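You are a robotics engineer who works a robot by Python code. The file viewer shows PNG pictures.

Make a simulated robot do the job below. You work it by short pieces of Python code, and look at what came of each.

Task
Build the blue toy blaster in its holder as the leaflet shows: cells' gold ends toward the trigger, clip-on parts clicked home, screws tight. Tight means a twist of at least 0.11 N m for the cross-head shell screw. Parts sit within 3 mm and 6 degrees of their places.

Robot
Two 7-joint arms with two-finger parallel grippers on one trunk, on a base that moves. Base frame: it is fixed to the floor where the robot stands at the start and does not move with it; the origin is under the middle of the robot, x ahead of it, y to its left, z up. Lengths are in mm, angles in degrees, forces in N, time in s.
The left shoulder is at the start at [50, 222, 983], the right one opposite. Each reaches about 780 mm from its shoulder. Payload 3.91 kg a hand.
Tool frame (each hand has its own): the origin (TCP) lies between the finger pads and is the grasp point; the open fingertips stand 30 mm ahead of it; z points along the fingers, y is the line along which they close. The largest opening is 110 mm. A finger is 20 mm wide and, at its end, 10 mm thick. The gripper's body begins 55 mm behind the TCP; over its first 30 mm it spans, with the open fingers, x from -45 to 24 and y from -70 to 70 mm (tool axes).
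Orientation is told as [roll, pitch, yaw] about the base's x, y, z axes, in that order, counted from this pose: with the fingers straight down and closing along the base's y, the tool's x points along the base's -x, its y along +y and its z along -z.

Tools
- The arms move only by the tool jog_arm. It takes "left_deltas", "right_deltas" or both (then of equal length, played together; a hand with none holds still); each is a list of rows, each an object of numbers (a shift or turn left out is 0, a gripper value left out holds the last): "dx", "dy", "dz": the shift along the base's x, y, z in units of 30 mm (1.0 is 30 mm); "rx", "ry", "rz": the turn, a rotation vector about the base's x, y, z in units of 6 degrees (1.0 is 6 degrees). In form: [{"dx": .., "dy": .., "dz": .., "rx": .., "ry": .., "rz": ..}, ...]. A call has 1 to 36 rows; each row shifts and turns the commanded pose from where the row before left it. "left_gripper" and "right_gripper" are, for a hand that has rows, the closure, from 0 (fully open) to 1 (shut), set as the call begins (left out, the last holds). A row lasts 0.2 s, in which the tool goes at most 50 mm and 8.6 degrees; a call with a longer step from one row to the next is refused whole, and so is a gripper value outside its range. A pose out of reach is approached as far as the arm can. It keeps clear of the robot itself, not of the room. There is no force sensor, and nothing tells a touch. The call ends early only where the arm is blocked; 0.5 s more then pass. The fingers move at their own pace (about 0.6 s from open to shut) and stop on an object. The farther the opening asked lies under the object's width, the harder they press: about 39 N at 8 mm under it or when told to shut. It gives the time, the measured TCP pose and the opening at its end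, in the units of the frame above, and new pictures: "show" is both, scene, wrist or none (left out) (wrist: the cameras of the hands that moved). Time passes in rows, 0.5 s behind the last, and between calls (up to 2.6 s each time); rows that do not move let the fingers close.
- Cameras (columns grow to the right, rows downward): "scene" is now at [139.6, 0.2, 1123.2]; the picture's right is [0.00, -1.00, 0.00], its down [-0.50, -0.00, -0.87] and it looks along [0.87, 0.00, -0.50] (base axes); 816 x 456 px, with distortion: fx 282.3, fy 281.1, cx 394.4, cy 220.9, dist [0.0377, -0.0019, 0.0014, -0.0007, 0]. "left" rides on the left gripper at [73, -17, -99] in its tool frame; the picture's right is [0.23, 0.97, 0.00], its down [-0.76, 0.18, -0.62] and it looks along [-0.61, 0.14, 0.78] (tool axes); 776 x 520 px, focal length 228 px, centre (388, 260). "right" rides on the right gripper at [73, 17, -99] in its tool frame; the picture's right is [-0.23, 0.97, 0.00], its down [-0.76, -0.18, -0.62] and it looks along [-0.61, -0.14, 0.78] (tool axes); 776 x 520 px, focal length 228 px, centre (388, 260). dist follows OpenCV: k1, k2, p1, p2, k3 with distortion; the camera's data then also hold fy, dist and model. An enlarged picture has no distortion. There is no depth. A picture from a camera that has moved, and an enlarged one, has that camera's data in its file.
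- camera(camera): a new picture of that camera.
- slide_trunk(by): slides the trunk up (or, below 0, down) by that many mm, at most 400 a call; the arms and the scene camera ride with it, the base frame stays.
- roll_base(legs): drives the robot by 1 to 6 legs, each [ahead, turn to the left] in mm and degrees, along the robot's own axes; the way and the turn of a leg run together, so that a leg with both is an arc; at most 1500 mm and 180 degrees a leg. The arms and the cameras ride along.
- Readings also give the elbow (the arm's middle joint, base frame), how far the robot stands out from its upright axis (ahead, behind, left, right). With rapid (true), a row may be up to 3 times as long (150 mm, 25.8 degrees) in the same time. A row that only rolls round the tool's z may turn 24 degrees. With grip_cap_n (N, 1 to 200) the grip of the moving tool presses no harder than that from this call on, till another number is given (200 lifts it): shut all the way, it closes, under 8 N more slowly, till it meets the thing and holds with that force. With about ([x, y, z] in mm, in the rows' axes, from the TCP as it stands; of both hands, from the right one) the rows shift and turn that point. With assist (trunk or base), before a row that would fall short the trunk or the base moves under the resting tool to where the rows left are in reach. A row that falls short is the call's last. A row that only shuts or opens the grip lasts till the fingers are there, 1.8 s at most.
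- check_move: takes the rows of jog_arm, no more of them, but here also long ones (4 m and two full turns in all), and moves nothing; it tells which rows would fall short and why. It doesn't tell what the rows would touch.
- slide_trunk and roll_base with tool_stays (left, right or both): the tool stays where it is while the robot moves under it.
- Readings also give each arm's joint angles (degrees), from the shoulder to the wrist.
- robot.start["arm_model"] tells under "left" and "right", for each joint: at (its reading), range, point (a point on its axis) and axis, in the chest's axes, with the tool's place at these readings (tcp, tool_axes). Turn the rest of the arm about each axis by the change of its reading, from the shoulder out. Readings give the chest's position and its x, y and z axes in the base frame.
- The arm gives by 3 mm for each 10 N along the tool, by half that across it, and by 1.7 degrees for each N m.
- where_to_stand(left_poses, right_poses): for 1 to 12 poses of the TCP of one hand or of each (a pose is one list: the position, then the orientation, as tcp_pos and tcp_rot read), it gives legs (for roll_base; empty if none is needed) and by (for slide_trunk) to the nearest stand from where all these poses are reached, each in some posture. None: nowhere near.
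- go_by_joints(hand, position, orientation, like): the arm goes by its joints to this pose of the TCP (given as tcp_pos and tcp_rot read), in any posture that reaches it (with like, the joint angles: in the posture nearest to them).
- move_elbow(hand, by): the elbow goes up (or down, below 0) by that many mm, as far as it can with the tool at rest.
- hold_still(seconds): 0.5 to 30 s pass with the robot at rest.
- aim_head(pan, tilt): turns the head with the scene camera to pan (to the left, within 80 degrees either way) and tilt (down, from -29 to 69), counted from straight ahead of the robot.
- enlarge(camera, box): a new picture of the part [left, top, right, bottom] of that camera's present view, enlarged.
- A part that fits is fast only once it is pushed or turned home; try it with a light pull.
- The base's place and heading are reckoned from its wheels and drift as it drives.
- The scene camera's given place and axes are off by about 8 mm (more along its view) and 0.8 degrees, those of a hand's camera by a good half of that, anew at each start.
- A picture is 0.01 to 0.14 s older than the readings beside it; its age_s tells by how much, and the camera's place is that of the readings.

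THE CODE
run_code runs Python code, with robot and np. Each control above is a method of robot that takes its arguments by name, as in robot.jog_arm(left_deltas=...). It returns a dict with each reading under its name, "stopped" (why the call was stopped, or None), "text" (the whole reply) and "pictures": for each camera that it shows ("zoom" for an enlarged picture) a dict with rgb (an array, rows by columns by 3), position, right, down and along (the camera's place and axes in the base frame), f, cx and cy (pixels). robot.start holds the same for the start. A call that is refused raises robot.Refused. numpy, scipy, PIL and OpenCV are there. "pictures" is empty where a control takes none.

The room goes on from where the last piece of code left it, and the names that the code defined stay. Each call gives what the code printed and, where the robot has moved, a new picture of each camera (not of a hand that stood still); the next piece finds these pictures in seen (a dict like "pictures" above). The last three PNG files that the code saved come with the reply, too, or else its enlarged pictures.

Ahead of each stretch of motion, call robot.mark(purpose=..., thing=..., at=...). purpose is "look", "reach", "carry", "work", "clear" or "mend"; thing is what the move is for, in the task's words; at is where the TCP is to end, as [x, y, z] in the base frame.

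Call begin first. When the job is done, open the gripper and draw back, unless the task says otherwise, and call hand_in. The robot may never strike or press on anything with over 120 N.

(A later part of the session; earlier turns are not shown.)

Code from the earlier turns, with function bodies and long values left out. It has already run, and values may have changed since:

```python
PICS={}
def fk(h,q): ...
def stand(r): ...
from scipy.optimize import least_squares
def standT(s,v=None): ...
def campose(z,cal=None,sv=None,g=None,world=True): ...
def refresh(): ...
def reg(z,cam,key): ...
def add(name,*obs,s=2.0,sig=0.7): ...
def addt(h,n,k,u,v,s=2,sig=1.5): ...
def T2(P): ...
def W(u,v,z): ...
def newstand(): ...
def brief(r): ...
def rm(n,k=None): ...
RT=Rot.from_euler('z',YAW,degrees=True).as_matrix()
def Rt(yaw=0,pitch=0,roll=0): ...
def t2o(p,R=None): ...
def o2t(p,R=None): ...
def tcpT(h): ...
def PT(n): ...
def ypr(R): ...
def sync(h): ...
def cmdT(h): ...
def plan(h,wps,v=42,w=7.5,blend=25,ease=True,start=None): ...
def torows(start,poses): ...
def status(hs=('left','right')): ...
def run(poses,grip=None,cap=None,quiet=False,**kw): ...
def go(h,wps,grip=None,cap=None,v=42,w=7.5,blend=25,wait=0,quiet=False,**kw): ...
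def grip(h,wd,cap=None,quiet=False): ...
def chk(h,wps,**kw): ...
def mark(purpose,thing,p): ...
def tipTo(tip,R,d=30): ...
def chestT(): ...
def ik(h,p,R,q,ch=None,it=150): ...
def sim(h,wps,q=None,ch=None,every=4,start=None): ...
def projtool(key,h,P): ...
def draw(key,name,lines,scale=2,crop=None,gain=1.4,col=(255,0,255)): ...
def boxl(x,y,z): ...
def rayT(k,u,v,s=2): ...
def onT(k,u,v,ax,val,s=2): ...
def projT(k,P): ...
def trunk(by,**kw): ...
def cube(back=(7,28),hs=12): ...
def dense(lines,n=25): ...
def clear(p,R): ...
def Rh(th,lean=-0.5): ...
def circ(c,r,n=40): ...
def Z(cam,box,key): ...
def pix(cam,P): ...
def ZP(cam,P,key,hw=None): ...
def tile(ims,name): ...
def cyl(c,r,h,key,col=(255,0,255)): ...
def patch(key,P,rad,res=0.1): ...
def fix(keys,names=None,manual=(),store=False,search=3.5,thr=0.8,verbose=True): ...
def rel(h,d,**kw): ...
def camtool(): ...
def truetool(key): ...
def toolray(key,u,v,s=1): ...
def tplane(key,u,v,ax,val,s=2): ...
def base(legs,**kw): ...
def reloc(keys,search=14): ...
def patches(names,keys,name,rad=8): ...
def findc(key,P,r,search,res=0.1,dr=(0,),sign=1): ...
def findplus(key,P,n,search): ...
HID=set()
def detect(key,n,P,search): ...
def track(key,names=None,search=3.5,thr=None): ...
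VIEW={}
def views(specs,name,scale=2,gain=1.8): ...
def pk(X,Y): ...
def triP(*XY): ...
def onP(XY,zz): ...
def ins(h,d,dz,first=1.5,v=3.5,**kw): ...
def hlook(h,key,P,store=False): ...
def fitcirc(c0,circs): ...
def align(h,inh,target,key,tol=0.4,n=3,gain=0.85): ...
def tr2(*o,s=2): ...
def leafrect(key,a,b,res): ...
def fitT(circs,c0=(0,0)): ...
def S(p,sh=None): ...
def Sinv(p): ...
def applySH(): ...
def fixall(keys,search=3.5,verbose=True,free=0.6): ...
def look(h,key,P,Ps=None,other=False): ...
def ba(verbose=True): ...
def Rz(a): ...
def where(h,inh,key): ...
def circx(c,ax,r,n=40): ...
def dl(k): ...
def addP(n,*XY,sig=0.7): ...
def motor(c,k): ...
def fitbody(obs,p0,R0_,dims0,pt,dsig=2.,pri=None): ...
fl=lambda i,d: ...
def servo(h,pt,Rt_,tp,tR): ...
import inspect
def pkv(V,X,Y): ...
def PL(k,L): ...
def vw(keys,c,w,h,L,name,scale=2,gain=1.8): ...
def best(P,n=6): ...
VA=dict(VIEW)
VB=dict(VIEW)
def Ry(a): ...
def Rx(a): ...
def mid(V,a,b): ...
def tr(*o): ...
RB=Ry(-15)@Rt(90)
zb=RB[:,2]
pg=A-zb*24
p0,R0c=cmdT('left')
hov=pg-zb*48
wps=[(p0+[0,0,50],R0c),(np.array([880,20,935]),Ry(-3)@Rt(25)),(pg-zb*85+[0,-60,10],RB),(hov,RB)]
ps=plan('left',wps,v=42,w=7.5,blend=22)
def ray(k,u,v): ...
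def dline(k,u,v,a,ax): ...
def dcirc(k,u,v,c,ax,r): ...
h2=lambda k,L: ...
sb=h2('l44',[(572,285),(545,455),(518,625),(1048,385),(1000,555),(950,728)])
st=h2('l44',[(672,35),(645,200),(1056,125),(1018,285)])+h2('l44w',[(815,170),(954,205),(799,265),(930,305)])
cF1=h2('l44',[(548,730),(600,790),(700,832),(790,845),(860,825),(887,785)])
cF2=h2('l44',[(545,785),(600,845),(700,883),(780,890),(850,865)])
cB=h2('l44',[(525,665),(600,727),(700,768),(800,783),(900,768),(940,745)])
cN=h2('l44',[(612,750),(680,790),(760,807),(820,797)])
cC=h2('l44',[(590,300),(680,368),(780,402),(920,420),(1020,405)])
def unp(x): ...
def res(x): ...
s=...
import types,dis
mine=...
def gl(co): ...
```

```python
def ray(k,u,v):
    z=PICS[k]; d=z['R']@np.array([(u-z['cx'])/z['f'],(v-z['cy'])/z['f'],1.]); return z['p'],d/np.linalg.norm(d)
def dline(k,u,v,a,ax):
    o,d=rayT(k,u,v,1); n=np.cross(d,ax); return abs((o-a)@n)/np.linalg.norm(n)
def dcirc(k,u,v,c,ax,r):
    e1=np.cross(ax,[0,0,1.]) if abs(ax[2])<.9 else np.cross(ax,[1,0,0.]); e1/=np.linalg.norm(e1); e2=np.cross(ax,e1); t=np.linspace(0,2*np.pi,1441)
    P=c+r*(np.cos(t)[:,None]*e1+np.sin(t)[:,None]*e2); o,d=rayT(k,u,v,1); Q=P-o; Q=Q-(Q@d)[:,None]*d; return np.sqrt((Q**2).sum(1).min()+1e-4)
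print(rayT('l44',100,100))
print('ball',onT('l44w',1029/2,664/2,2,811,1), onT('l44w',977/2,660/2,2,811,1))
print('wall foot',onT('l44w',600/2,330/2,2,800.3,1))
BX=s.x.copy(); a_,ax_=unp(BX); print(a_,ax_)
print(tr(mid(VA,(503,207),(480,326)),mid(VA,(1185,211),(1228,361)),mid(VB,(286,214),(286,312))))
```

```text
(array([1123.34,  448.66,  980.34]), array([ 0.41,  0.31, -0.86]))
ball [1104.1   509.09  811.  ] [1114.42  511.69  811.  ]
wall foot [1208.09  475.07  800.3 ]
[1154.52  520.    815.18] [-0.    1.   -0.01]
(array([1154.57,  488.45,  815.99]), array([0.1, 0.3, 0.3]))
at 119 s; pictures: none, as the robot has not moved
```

```python
tp,tR=truetool('l44')
pg=np.array([1154.5,518.3,815.2])-zb*24
pc_,Rc_=servo('left',pg,RB,tp,tR)
mark('reach','barrel',pg)
go('left',[(pc_-zb*25,Rc_),(pc_,Rc_)],grip=41.5,cap=25,v=14,blend=8,wait=1)
Z('left',[170,20,590,310],'l45w'); ZP('left',[1154,520,816],'l45')
print(truetool('l45')[0])
Lb=[circx(a_+ax_*BX[6],ax_,BX[7]),circx(a_+ax_*BX[9],ax_,BX[4]),circx(a_+ax_*BX[11],ax_,BX[4])] if False else []
def cir3(c,ax,r,n=60):
    ax=np.asarray(ax,float); e1=np.cross(ax,[0,0,1.]) if abs(ax[2])<.9 else np.cross(ax,[1,0,0.]); e1/=np.linalg.norm(e1); e2=np.cross(ax,e1); t=np.linspace(0,2*np.pi,n)
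    return np.asarray(c)+r*(np.cos(t)[:,None]*e1+np.sin(t)[:,None]*e2)
def barL(a,ax): return [cir3(a+ax*BX[6],ax,BX[7]),cir3(a+ax*BX[8],ax,BX[7]),cir3(a+ax*BX[9],ax,BX[4]),cir3(a+ax*BX[11],ax,BX[4])]
vw(['l45'],None,776,520,barL(a_,ax_),'b.png',scale=2)
```

```text
left t 120.5 tcp [1147.6  518.6  838.4] ypr [90.1 15.1  0.3] err [-0.1  1.5 -0.6] [ 0.1 -0.1 -0.1] w 40.9 
   q [82.9, 85.6, -73.6, 30.4, -94.4, 79.6, -106.1] elb [ 830.  419. 1002.] chest z 1003.6
[1149.1   517.01  837.3 ]
at 120 s; pictures: scene, left, b.png
```

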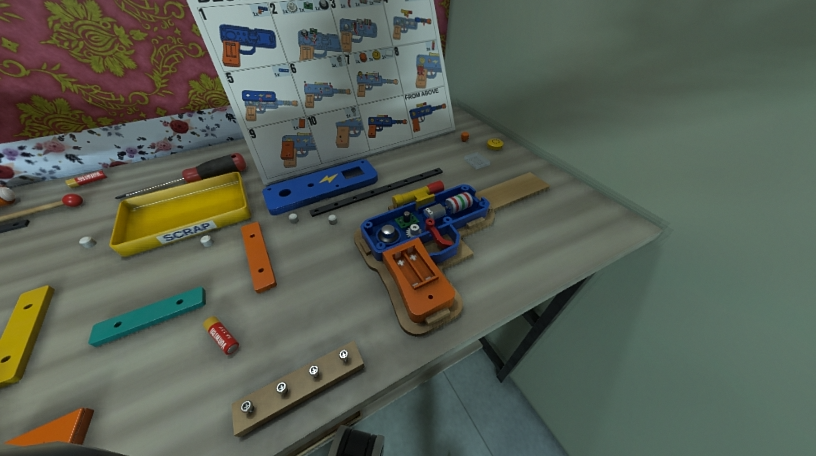

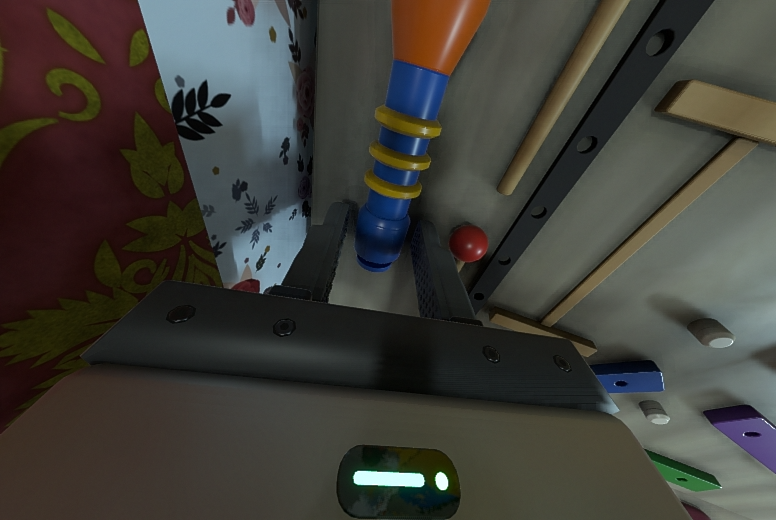

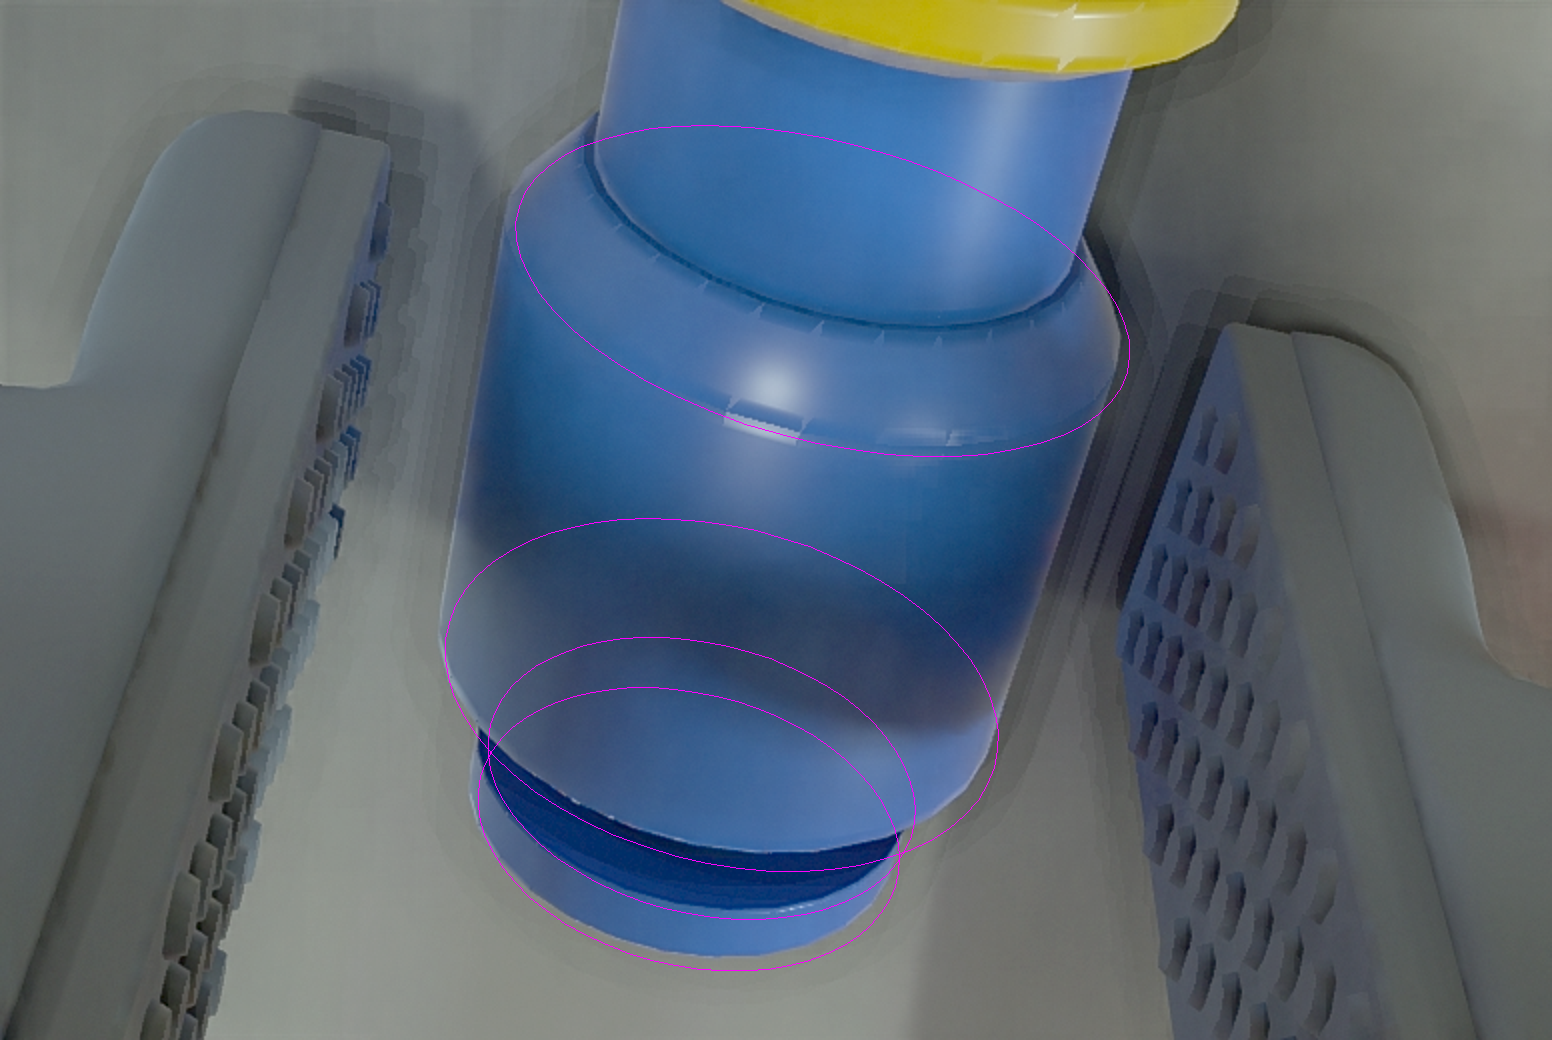

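```python
grip('left',0,cap=25)
p0,R0c=cmdT('left')
tgtA=S([781.4,-270.9,845.5])
hov=tgtA-zb*23.5
wps=[(p0-zb*30,R0c),(p0+[-35,-10,85],R0c),(np.array([930,200,935]),RB),(hov+[0,15,45],RB),(hov,RB)]
sim('left',wps)
print(chk('left',wps)['text'])
```

```text
left t 121.3 tcp [1147.6  518.7  838.4] ypr [90.2 15.1  0.4] err [-0.1  1.6 -0.6] [ 0.1 -0.1  0. ] w 28.6 
   q [82.9, 85.6, -73.6, 30.4, -94.4, 79.6, -106.1] elb [ 830.  419. 1002.] chest z 1003.5
0 [1141.  516.  862.] [  87.   87.  -72.   34.  -99.   84. -105.] e0.0 elb [ 821.  423. 1008.]
4 [1064.  426.  927.] [ 92. 104. -71.  81. -98.  97. -76.] e0.0 elb [ 750.  477. 1008.]
8 [981. 286. 932.] [ 94. 105. -70. 114. -93. 102. -43.] e0.0 elb [ 747.  478. 1006.]
12 [910. 140. 932.] [ 94.  83. -68. 129. -88. 108.  -7.] e0.0 elb [ 833.  409. 1014.]
16 [857. -15. 925.] [ 94.  49. -73. 121. -91. 111.  19.] e0.0 elb [ 903.  245. 1025.]
20 [ 805. -169.  917.] [ 96.  17. -79.  96. -97. 109.  25.] e0.0 elb [ 874.   86. 1036.]
24 [ 776. -271.  868.] [  93.   -2.  -84.   70. -104.  102.   20.] e0.0 elb [ 816.    2. 1020.]
every row is in reach
every row is in reach
at 121 s; pictures: scene, left
```

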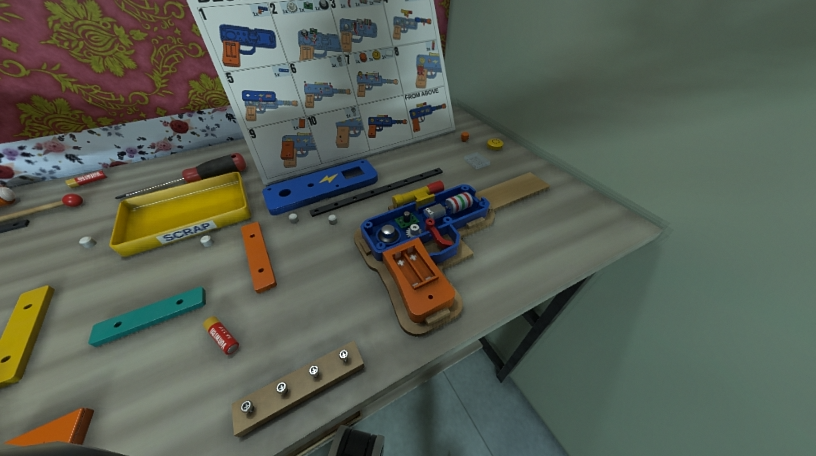

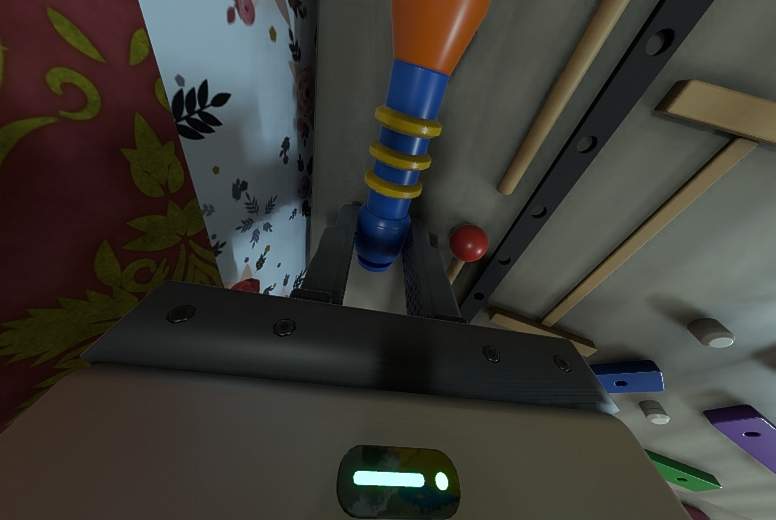

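```python
mark('carry','barrel',hov)
ps=plan('left',wps,v=40,w=7.5,blend=25)
print(len(ps))
r=run({'left':ps[:5]})
Z('left',[170,20,590,310],'l46w'); 
tp5,tR5=truetool('l45'); tp,tR=truetool('l46w')
ain=tR5.T@(a_-tp5); axin=tR5.T@ax_; print(ain,axin)
vw(['l46w'],None,776,520,barL(tp+tR@ain,tR@axin)+[cir3(tp+tR@(ain+axin*d),tR@axin,11.4) for d in (-75,)],'b.png',scale=1.5)
vw(['l45w'],None,776,520,barL(tp5+tR5@ain,tR5@axin)+[cir3(tp5+tR5@(ain+axin*d),tR5@axin,11.4) for d in (-75,)],'a.png',scale=1.5)
```

```text
26
left t 123.0 tcp [1068.6  433.   927.7] ypr [89.8 15.   0.2] err [0.5 0.8 1. ] [ 0.1  0.  -0.3] w 28.6 
   q [92.5, 103.6, -70.1, 78.5, -98.8, 97.1, -77.8] elb [ 752.  477. 1007.] chest z 1003.1
[-2.87  0.57 22.78] [-1.    0.    0.02]
at 123 s; pictures: scene, left, b.png, a.png
```

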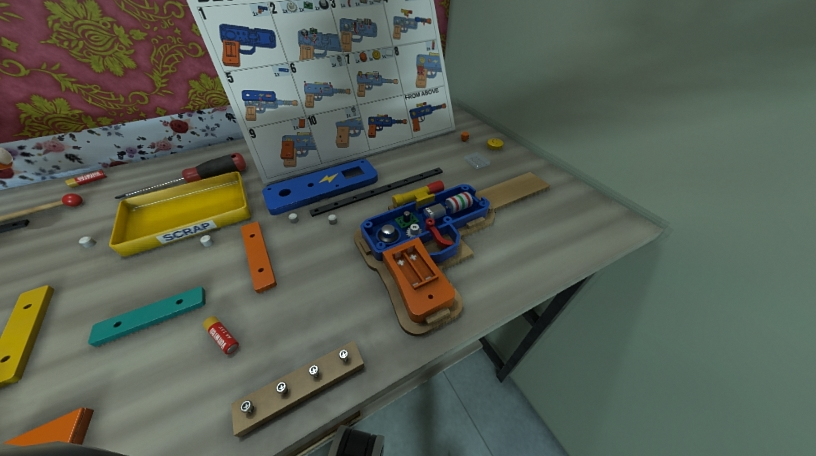

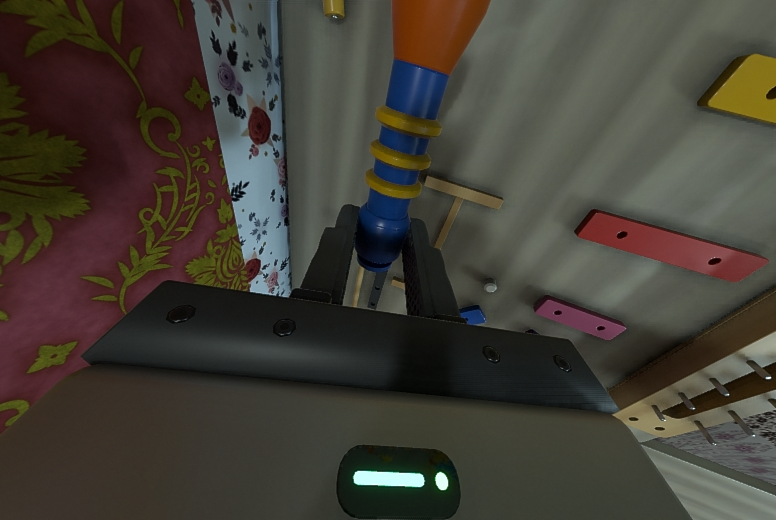

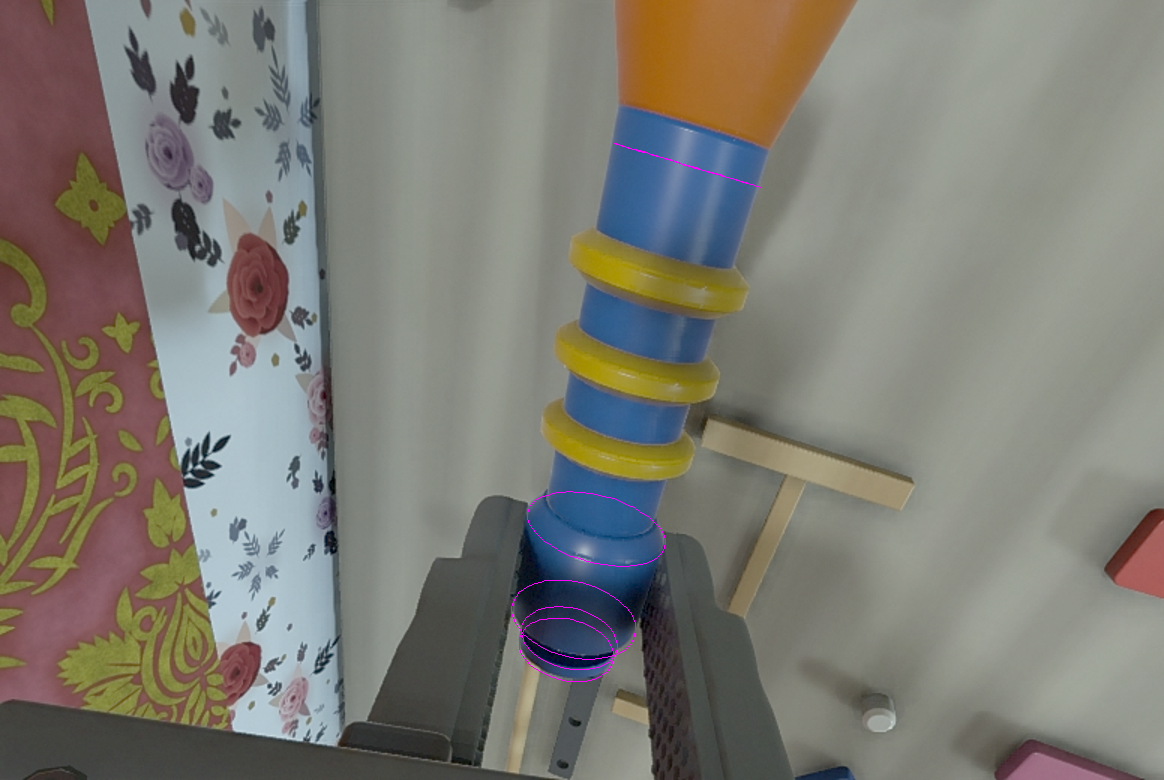

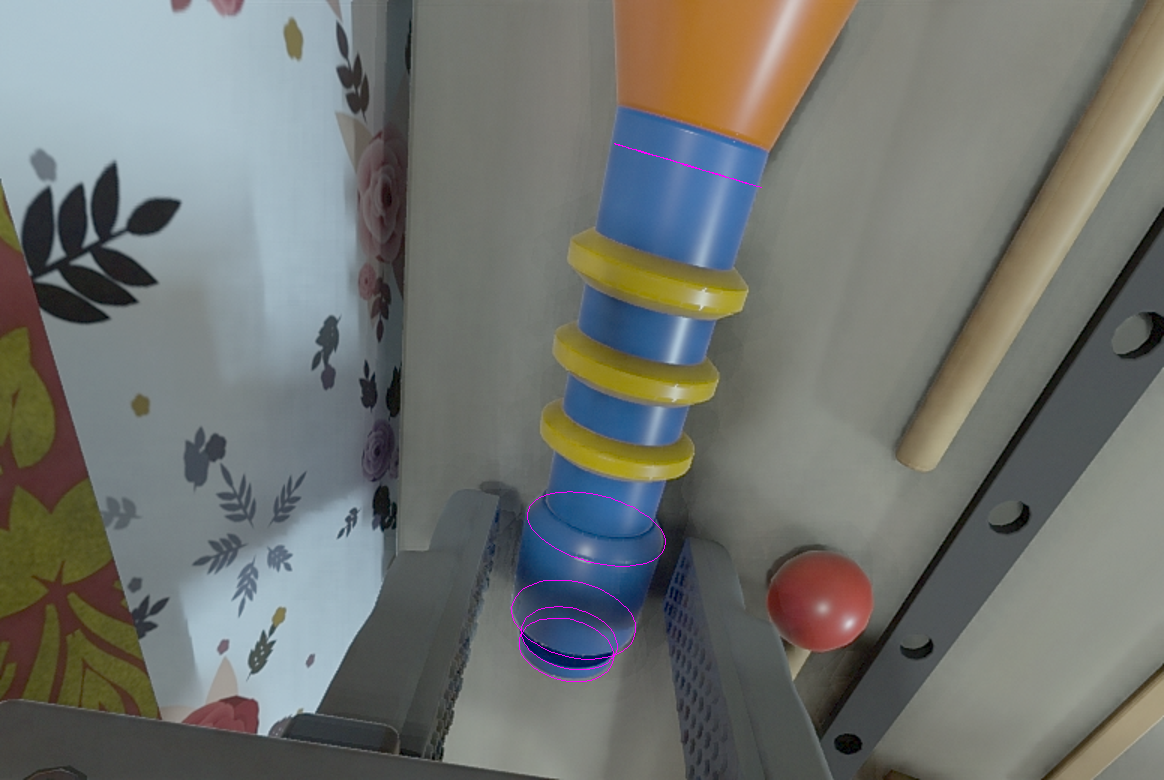

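```python
wps=[(np.array([930,200,935]),RB),(hov+[0,15,45],RB),(hov,RB)]
r=go('left',wps,v=42,blend=25,wait=1)
c=np.array([781.4,-252,835])
tp,tR=look('left','l47',c,c,True)
Lh=barL(tp+tR@(ain+[0.8,-0.3,0]),tR@axin)
Ln=[np.array([S(p) for p in [[uu,-256.3,828.4],[uu,-252.6,828.4],[uu,-252.6,819.5]]]) for uu in (772.9,790)]+[np.array([S(p) for p in [[768,-246.5,824],[795,-246.5,824]]])]
vw(['l47','l47s'],c,430,400,Lh+Ln,'a.png'); VA=dict(VIEW)
vw(['l47o'],c,600,450,Lh+Ln,'b.png'); VB=dict(VIEW)
print('flange centre',tp+tR@(ain+[0.8,-0.3,0]+axin*19.17),'target',S([781.45,-249.55,827.4]))
```

```text
left t 127.6 tcp [ 774.7 -269.6  867.4] ypr [89.8 15.1  0.1] err [-0.9  0.9 -0.8] [ 0.1 -0.1 -0.1] w 28.6 
   q [99.7, -2.2, -93.9, 70.5, -93.5, 94.8, 21.0] elb [ 813.    4. 1050.] chest z 1003.8
shell [-0.05  0.32  0.12]
  l47w {'topH3': 0.23, 'strip1': 0.06, 'strip2': 0.11, 'strip3': 0.02}
  l47sw {'bossRear': 0.1, 'bossMid': 0.03, 'bossFront': 0.19, 'topH1': 0.15, 'topH2': 0.05, 'strip1': 0.13, 'strip2': 0.2, 'strip3': 0.03, 'strip7': 0.06, 'strip8': 0.04, 'ohole': 0.12, 'ohole2': 0.09, 'plusL': 0.02, 'plusR': 0.02}
  l47ow {'bossRear': 0.06, 'bossMid': 0.13, 'topH3': 0.23, 'strip3': 0.07, 'strip7': 0.1, 'plusR': 0.09}
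true tool [ 776.36 -268.57  867.61] [89.87 15.23  0.04]
flange centre [ 782.16 -247.32  845.24] target [ 781.62 -249.21  827.4 ]
at 128 s; pictures: scene, left, a.png, b.png
```

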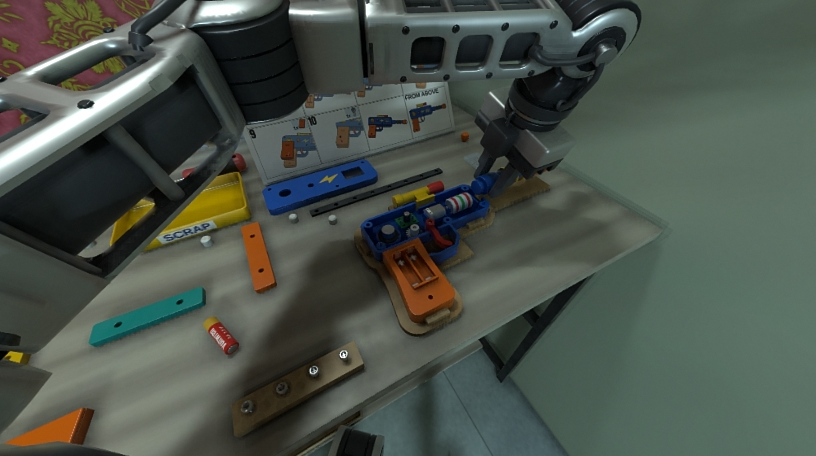

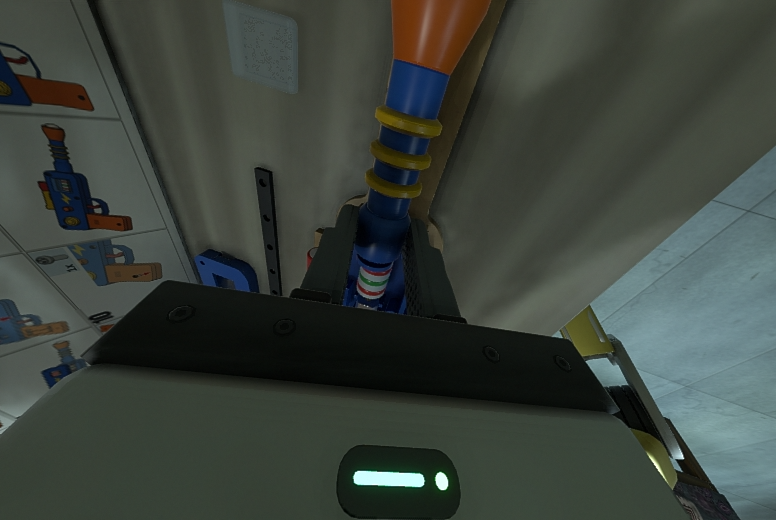

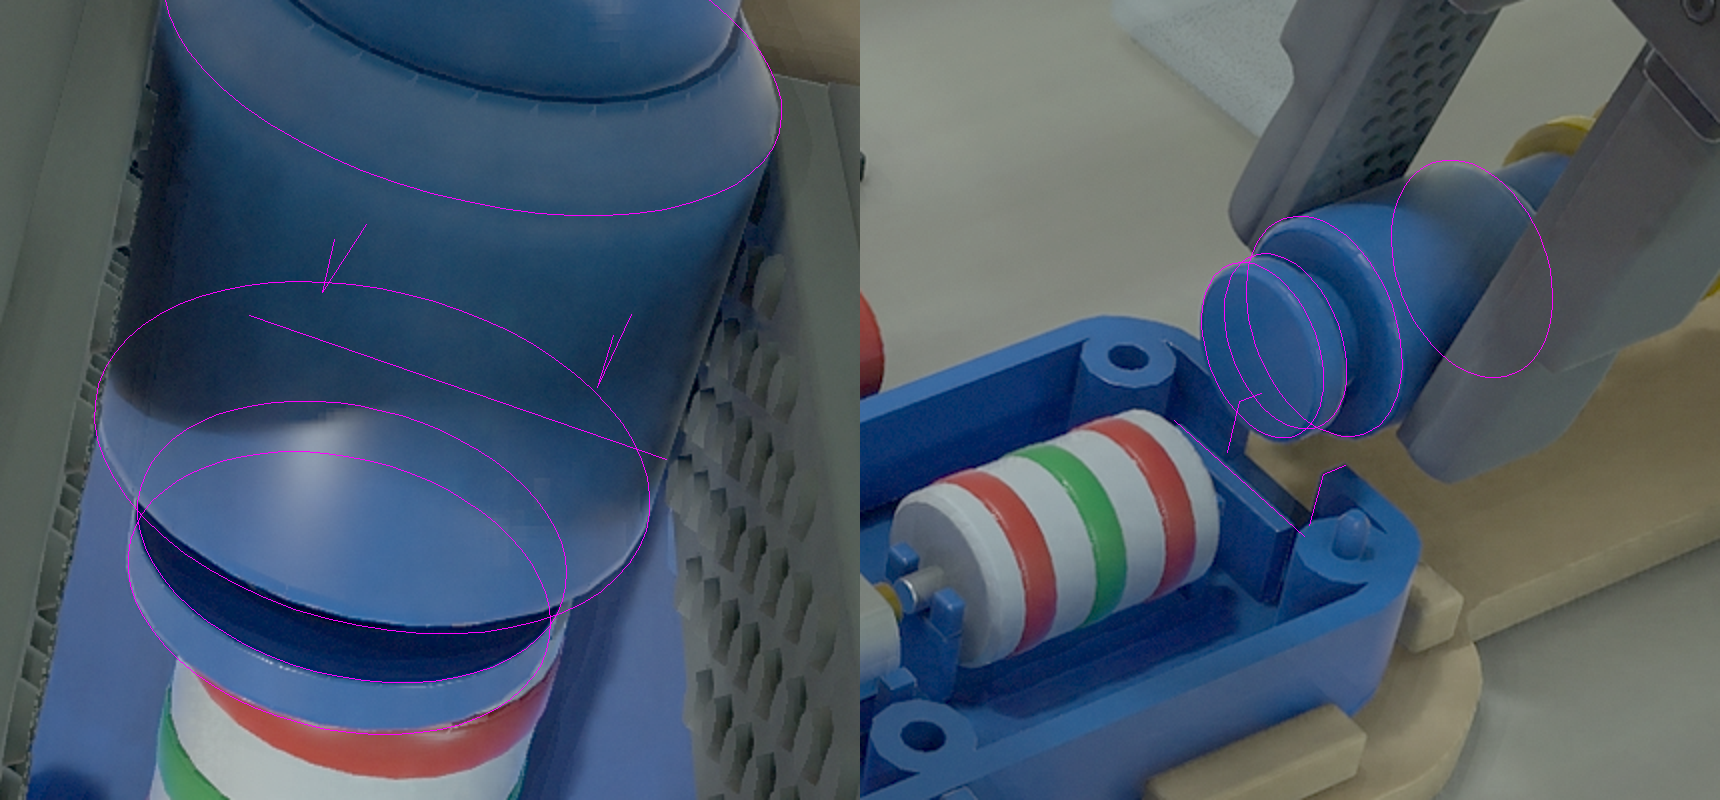

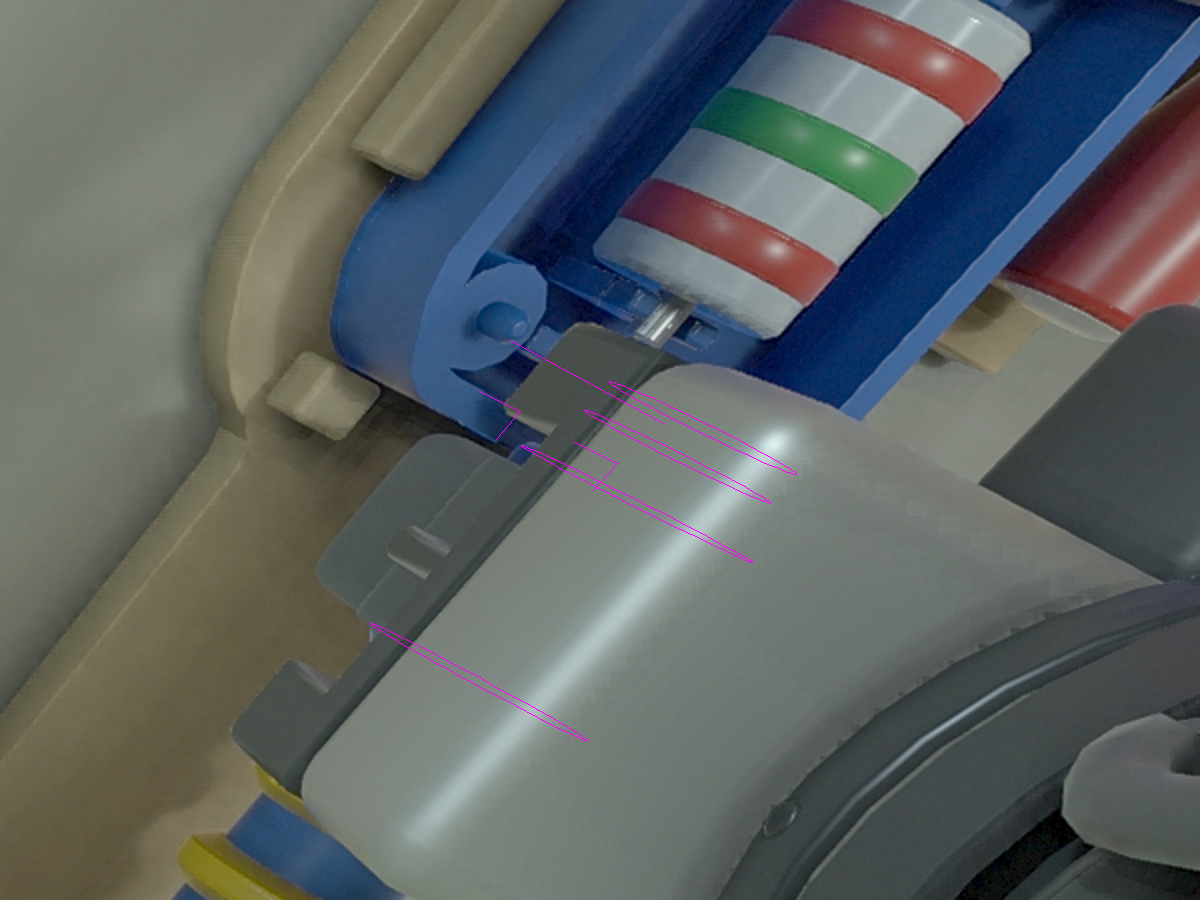

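```python
a0=S([781.4,-225,826.5]); 
print('drum silhouettes',[round(dline(*pkv(VA,*q),a0,np.array([0,1.,0])),2) for q in [(176,662),(153,790),(557,660),(522,790)]])
p0,R0c=cmdT('left')
mark('carry','barrel',p0+[-0.5,-2,-18])
r=ins('left',[-0.5,-2.0],-19.3,first=2.5,v=3.5)
c=np.array([781.4,-252,827])
tp,tR=look('left','l48',c,c,False)
Lh=barL(tp+tR@(ain+[0.8,-0.3,0]),tR@axin)
vw(['l48','l48s'],c,430,400,Lh+Ln,'a.png'); VA=dict(VIEW)
print('flange centre',tp+tR@(ain+[0.8,-0.3,0]+axin*19.17),'target',S([781.45,-249.55,827.4]))
```

```text
drum silhouettes [np.float64(12.94), np.float64(12.73), np.float64(10.8), np.float64(11.19)]
left t 129.4 tcp [ 775.2 -270.9  851. ] ypr [89.8 15.1 -0.2] err [0.1 1.7 2.1] [-0.1 -0.1 -0.2] w 28.6 
   q [98.0, -2.6, -95.0, 70.3, -94.7, 93.3, 21.5] elb [ 815.    4. 1045.] chest z 1003.9
shell [0.01 0.21 0.16]
  l48w {'topH3': 0.3, 'strip1': 0.05, 'strip2': 0.12, 'strip3': 0.04}
  l48sw {'bossRear': 0.08, 'bossMid': 0.04, 'bossFront': 0.1, 'topH1': 0.13, 'topH2': 0.03, 'strip1': 0.02, 'strip2': 0.08, 'strip3': 0.05, 'strip7': 0.08, 'strip8': 0.11, 'ohole': 0.08, 'ohole2': 0.11, 'plusL': 0.04, 'plusR': 0.05}
true tool [ 775.45 -271.19  852.08] [89.98 15.13 -0.13]
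flange centre [ 781.19 -250.    829.64] target [ 781.73 -249.31  827.4 ]
at 129 s; pictures: scene, left, a.png
```

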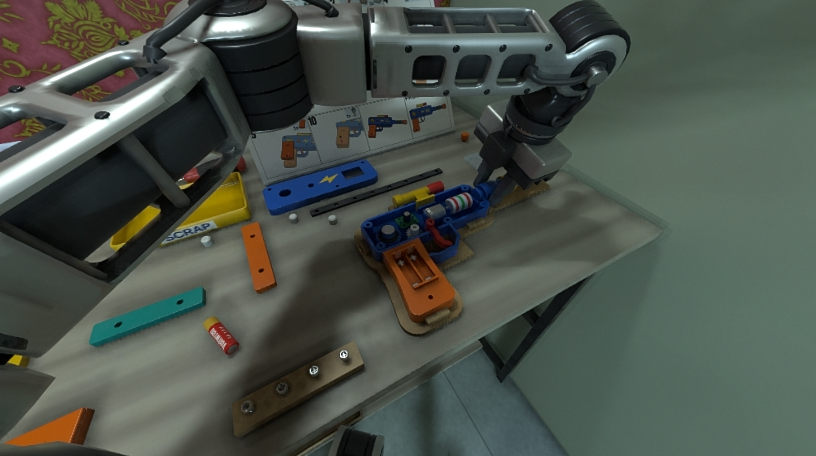

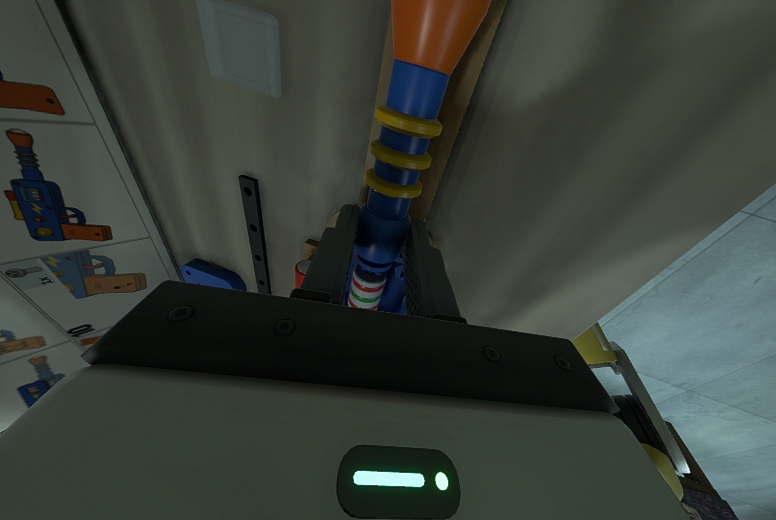

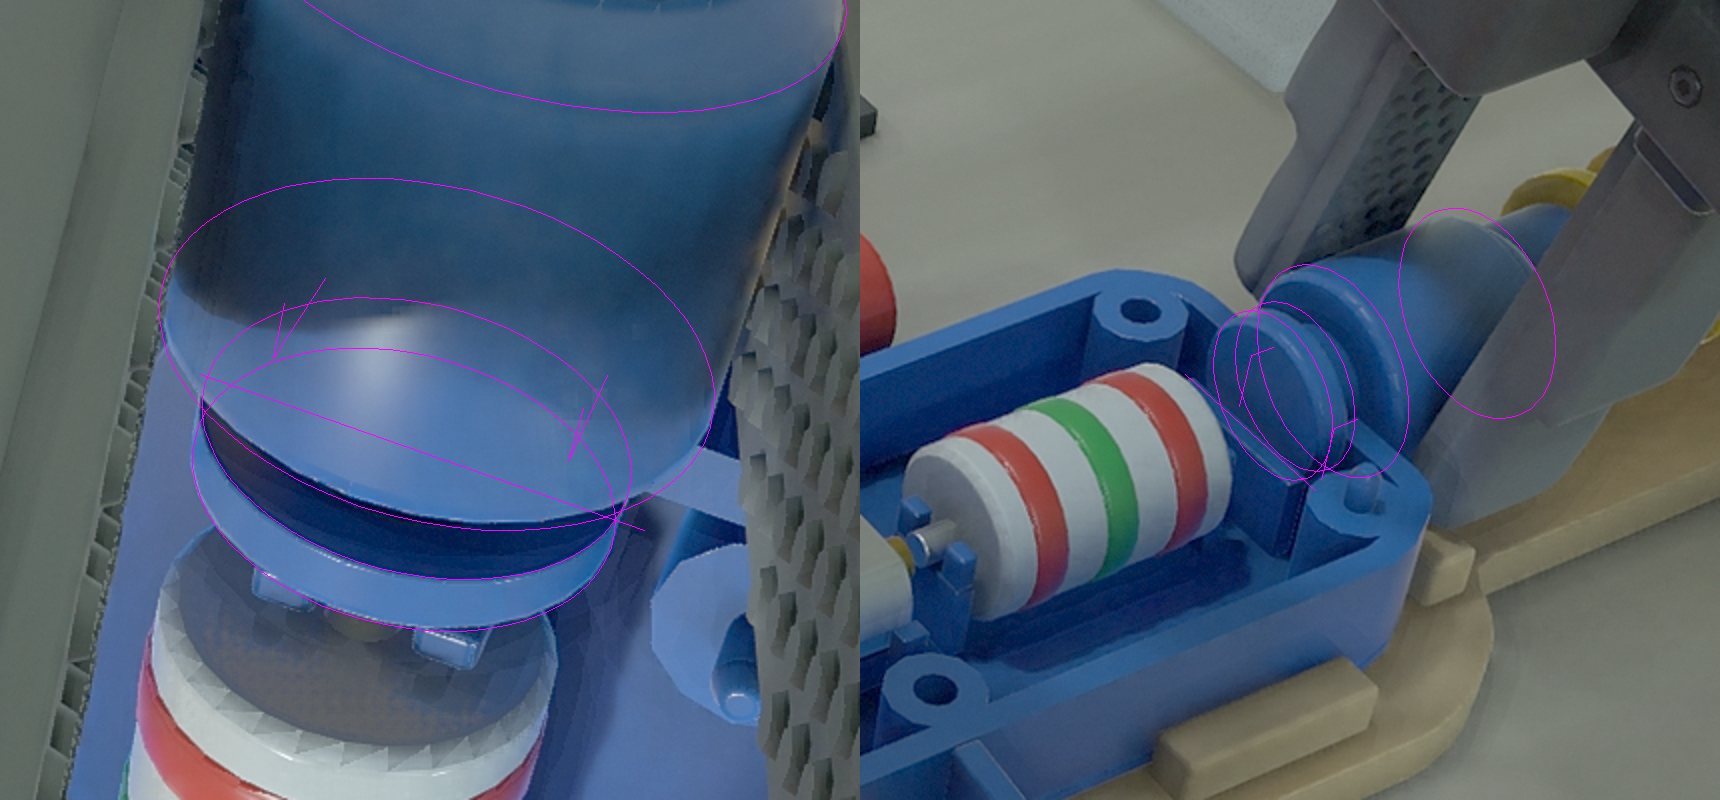

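```python
for n_ in ['topH1','topH2','topH3','bossRear','bossMid','bossFront','pegRear','pegFront']:
    try: print(n_,PT(n_))
    except Exception as e: print(n_,e)
print(HID)
ct=np.array([951,-50,810])
Z('scene',[255,140,395,225],'s49t'); Z('scene',[370,170,470,226],'s49c')
print(PICS['s49t']['grp'],PICS['l48s']['grp'])
Lt=[np.array([[918.7,47,zz],[918.7,-148,zz],[984.5,-148,zz],[984.5,47,zz],[918.7,47,zz]]) for zz in (800.3,814.5)]+[np.array([[918.7,vv,800.3],[918.7,vv,814.5],[984.5,vv,814.5]]) for vv in (-9,-29)]
vw(['s49t'],None,816,520,Lt,'a.png',scale=2); VA=dict(VIEW)
Ls=[cir3([830.3,vv,826],[0,1,0],10) for vv in (-140,-210)]+[np.array([[814.3,vv,833],[824.3,vv,833],[824.3,vv,860]]) for vv in (-118,-138)]
vw(['s49c'],None,816,520,Ls,'b.png',scale=2); VB=dict(VIEW)
```

```text
topH1 [973.58  36.4  814.6 ]
topH2 [927.57 -68.41 814.6 ]
topH3 [ 974.43 -135.43  814.58]
bossRear [803.57 -73.23 828.24]
bossMid [ 757.95 -178.34  828.27]
bossFront [ 805.05 -245.12  828.24]
pegRear [759.55 -72.4  834.28]
pegFront [ 759.73 -244.96  834.16]
set()
('scene', 129.4) ('scene', 129.4)
at 129 s; pictures: a.png, b.png
```

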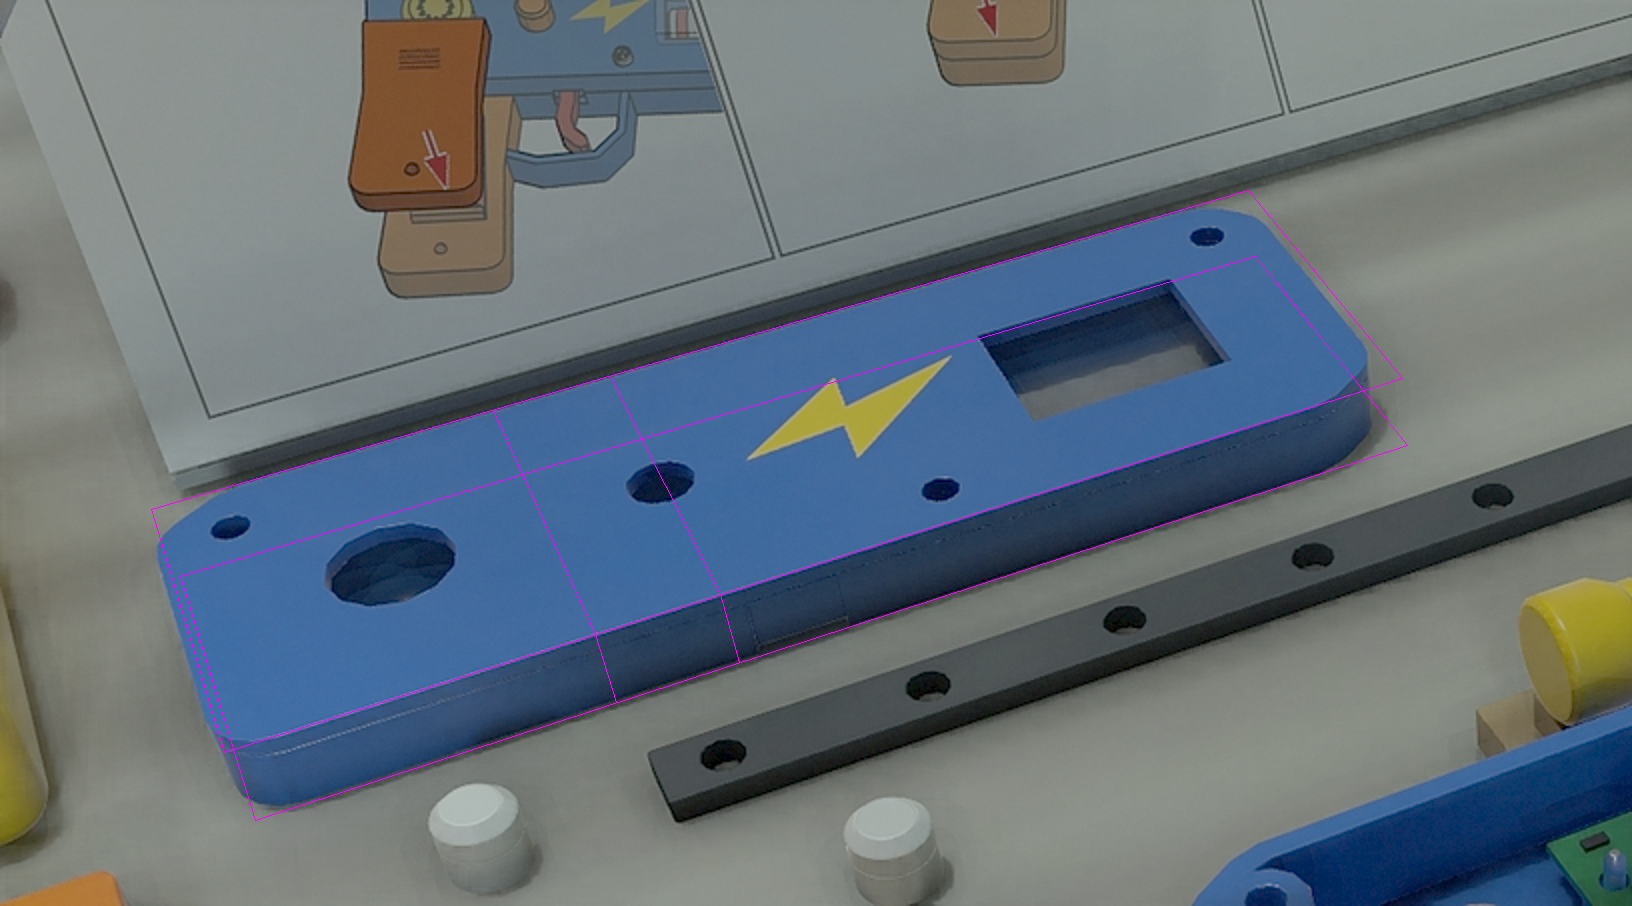

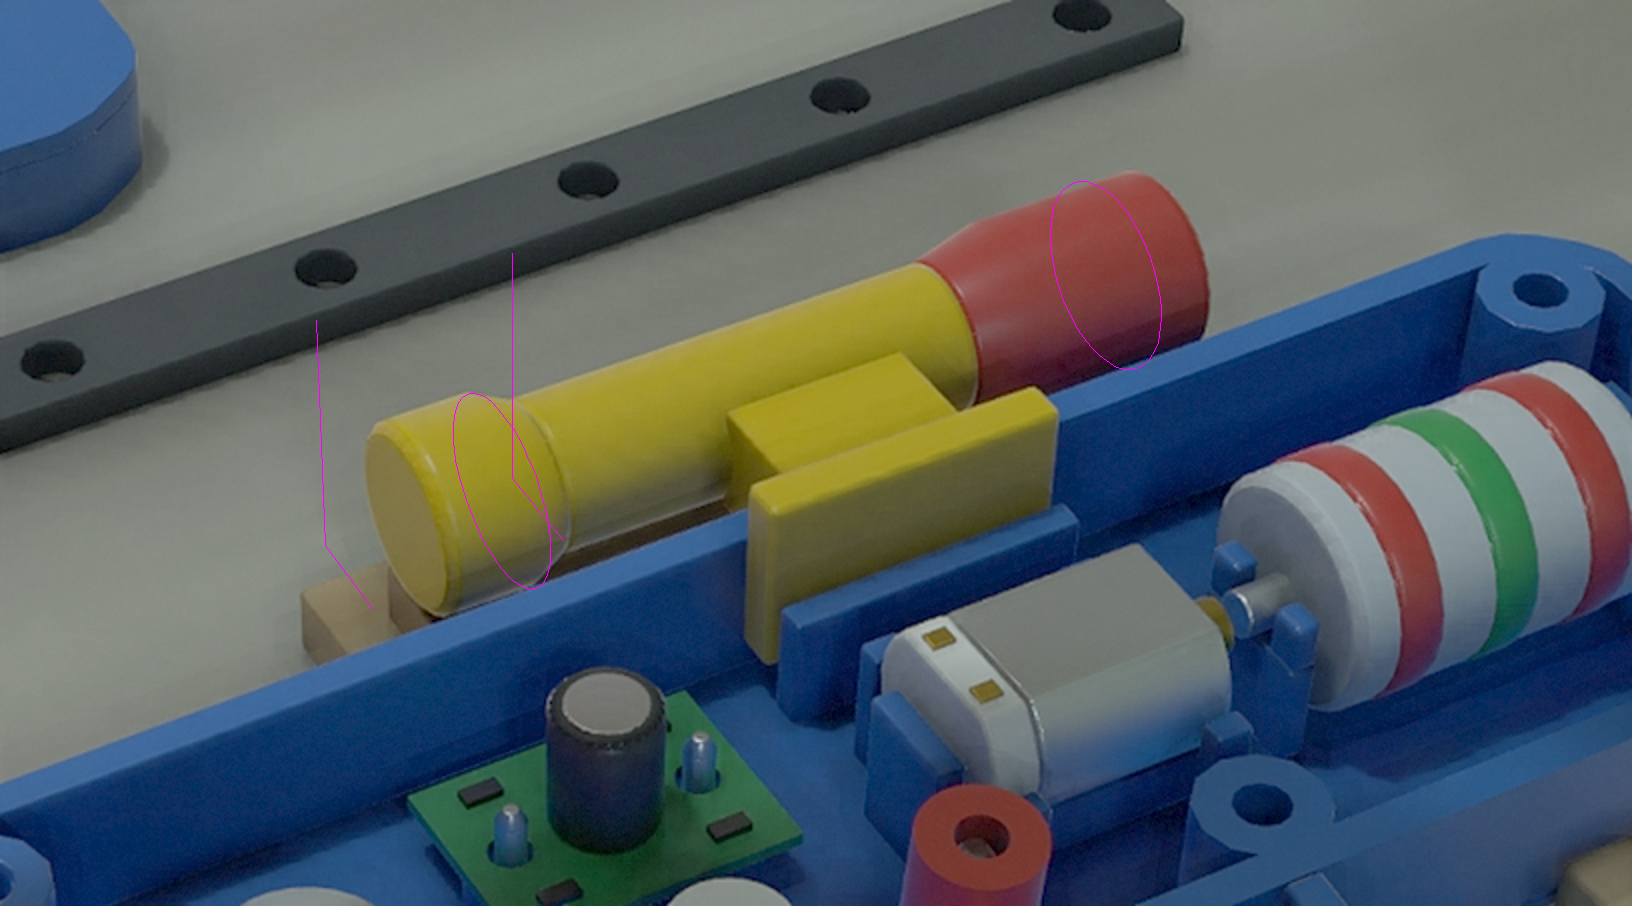

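```python
p0,R0c=cmdT('left')
mark('clear','barrel',p0-zb*40)
grip('left',35.5,quiet=True)
RT90=Rt(90.2)
hov=np.array([951.6,-9.5,852])
wps=[(p0-zb*42,R0c),(np.array([850,-150,905]),Ry(-7)@Rt(90)),(hov+[-8,-10,35],RT90),(hov,RT90)]
sim('left',wps)
ps=plan('left',wps,v=42,blend=20)
print(len(ps)); print(chk('left',wps)['text'])
run({'left':ps[:3]},quiet=True)
mark('reach','top shell',hov)
r=run({'left':ps[3:]+[ps[-1]]},grip={'left':76})
ct=np.array([951.6,-10,814])
tp,tR=look('left','l50',ct,np.array([781.4,-260,828]),False)
vw(['l50w'],None,776,520,Lt,'a.png',scale=2)
vw(['l50s'],None,816,520,[],'b.png',scale=2); VB=dict(VIEW)
```

```text
0 [ 769. -272.  871.] [100.  -3. -94.  70. -93.  95.  21.] e0.0 elb [ 810.    2. 1053.]
4 [ 843. -160.  903.] [101.  24. -89.  91. -87.  98.  16.] e0.0 elb [ 884.  119. 1060.]
8 [933. -34. 888.] [ 99.  50. -88.  98. -84.  98.  -2.] e0.0 elb [ 901.  250. 1036.]
10 [952.  -9. 852.] [ 95.  54. -89.  98. -86.  94.  -6.] e0.0 elb [ 899.  274. 1020.]
11
every row is in reach
every row is in reach
left t 133.3 tcp [951.6  -9.3 851.2] ypr [90.2 -0.1  0.1] err [ 0.   0.2 -0.8] [ 0.1  0.1 -0. ] w 75.6 
   q [95.1, 54.4, -89.4, 98.3, -86.2, 94.2, -6.4] elb [ 901.  274. 1019.] chest z 1001.7
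shell [0.03 0.16 0.17]
  l50w {'topH1': 0.11, 'topH2': 0.0, 'strip8': 0.03, 'ohole2': 0.13}
  l50sw {'bossRear': 0.04, 'bossMid': 0.12, 'bossFront': 0.19, 'topH1': 0.08, 'topH2': 0.06, 'strip1': 0.08, 'strip2': 0.17, 'strip3': 0.13, 'strip7': 0.1, 'strip8': 0.02, 'ohole': 0.06, 'ohole2': 0.07, 'plusL': 0.05, 'plusR': 0.1}
true tool [952.28  -9.26 852.6 ] [90.17 -0.06 -0.12]
at 133 s; pictures: scene, left, a.png, b.png
```

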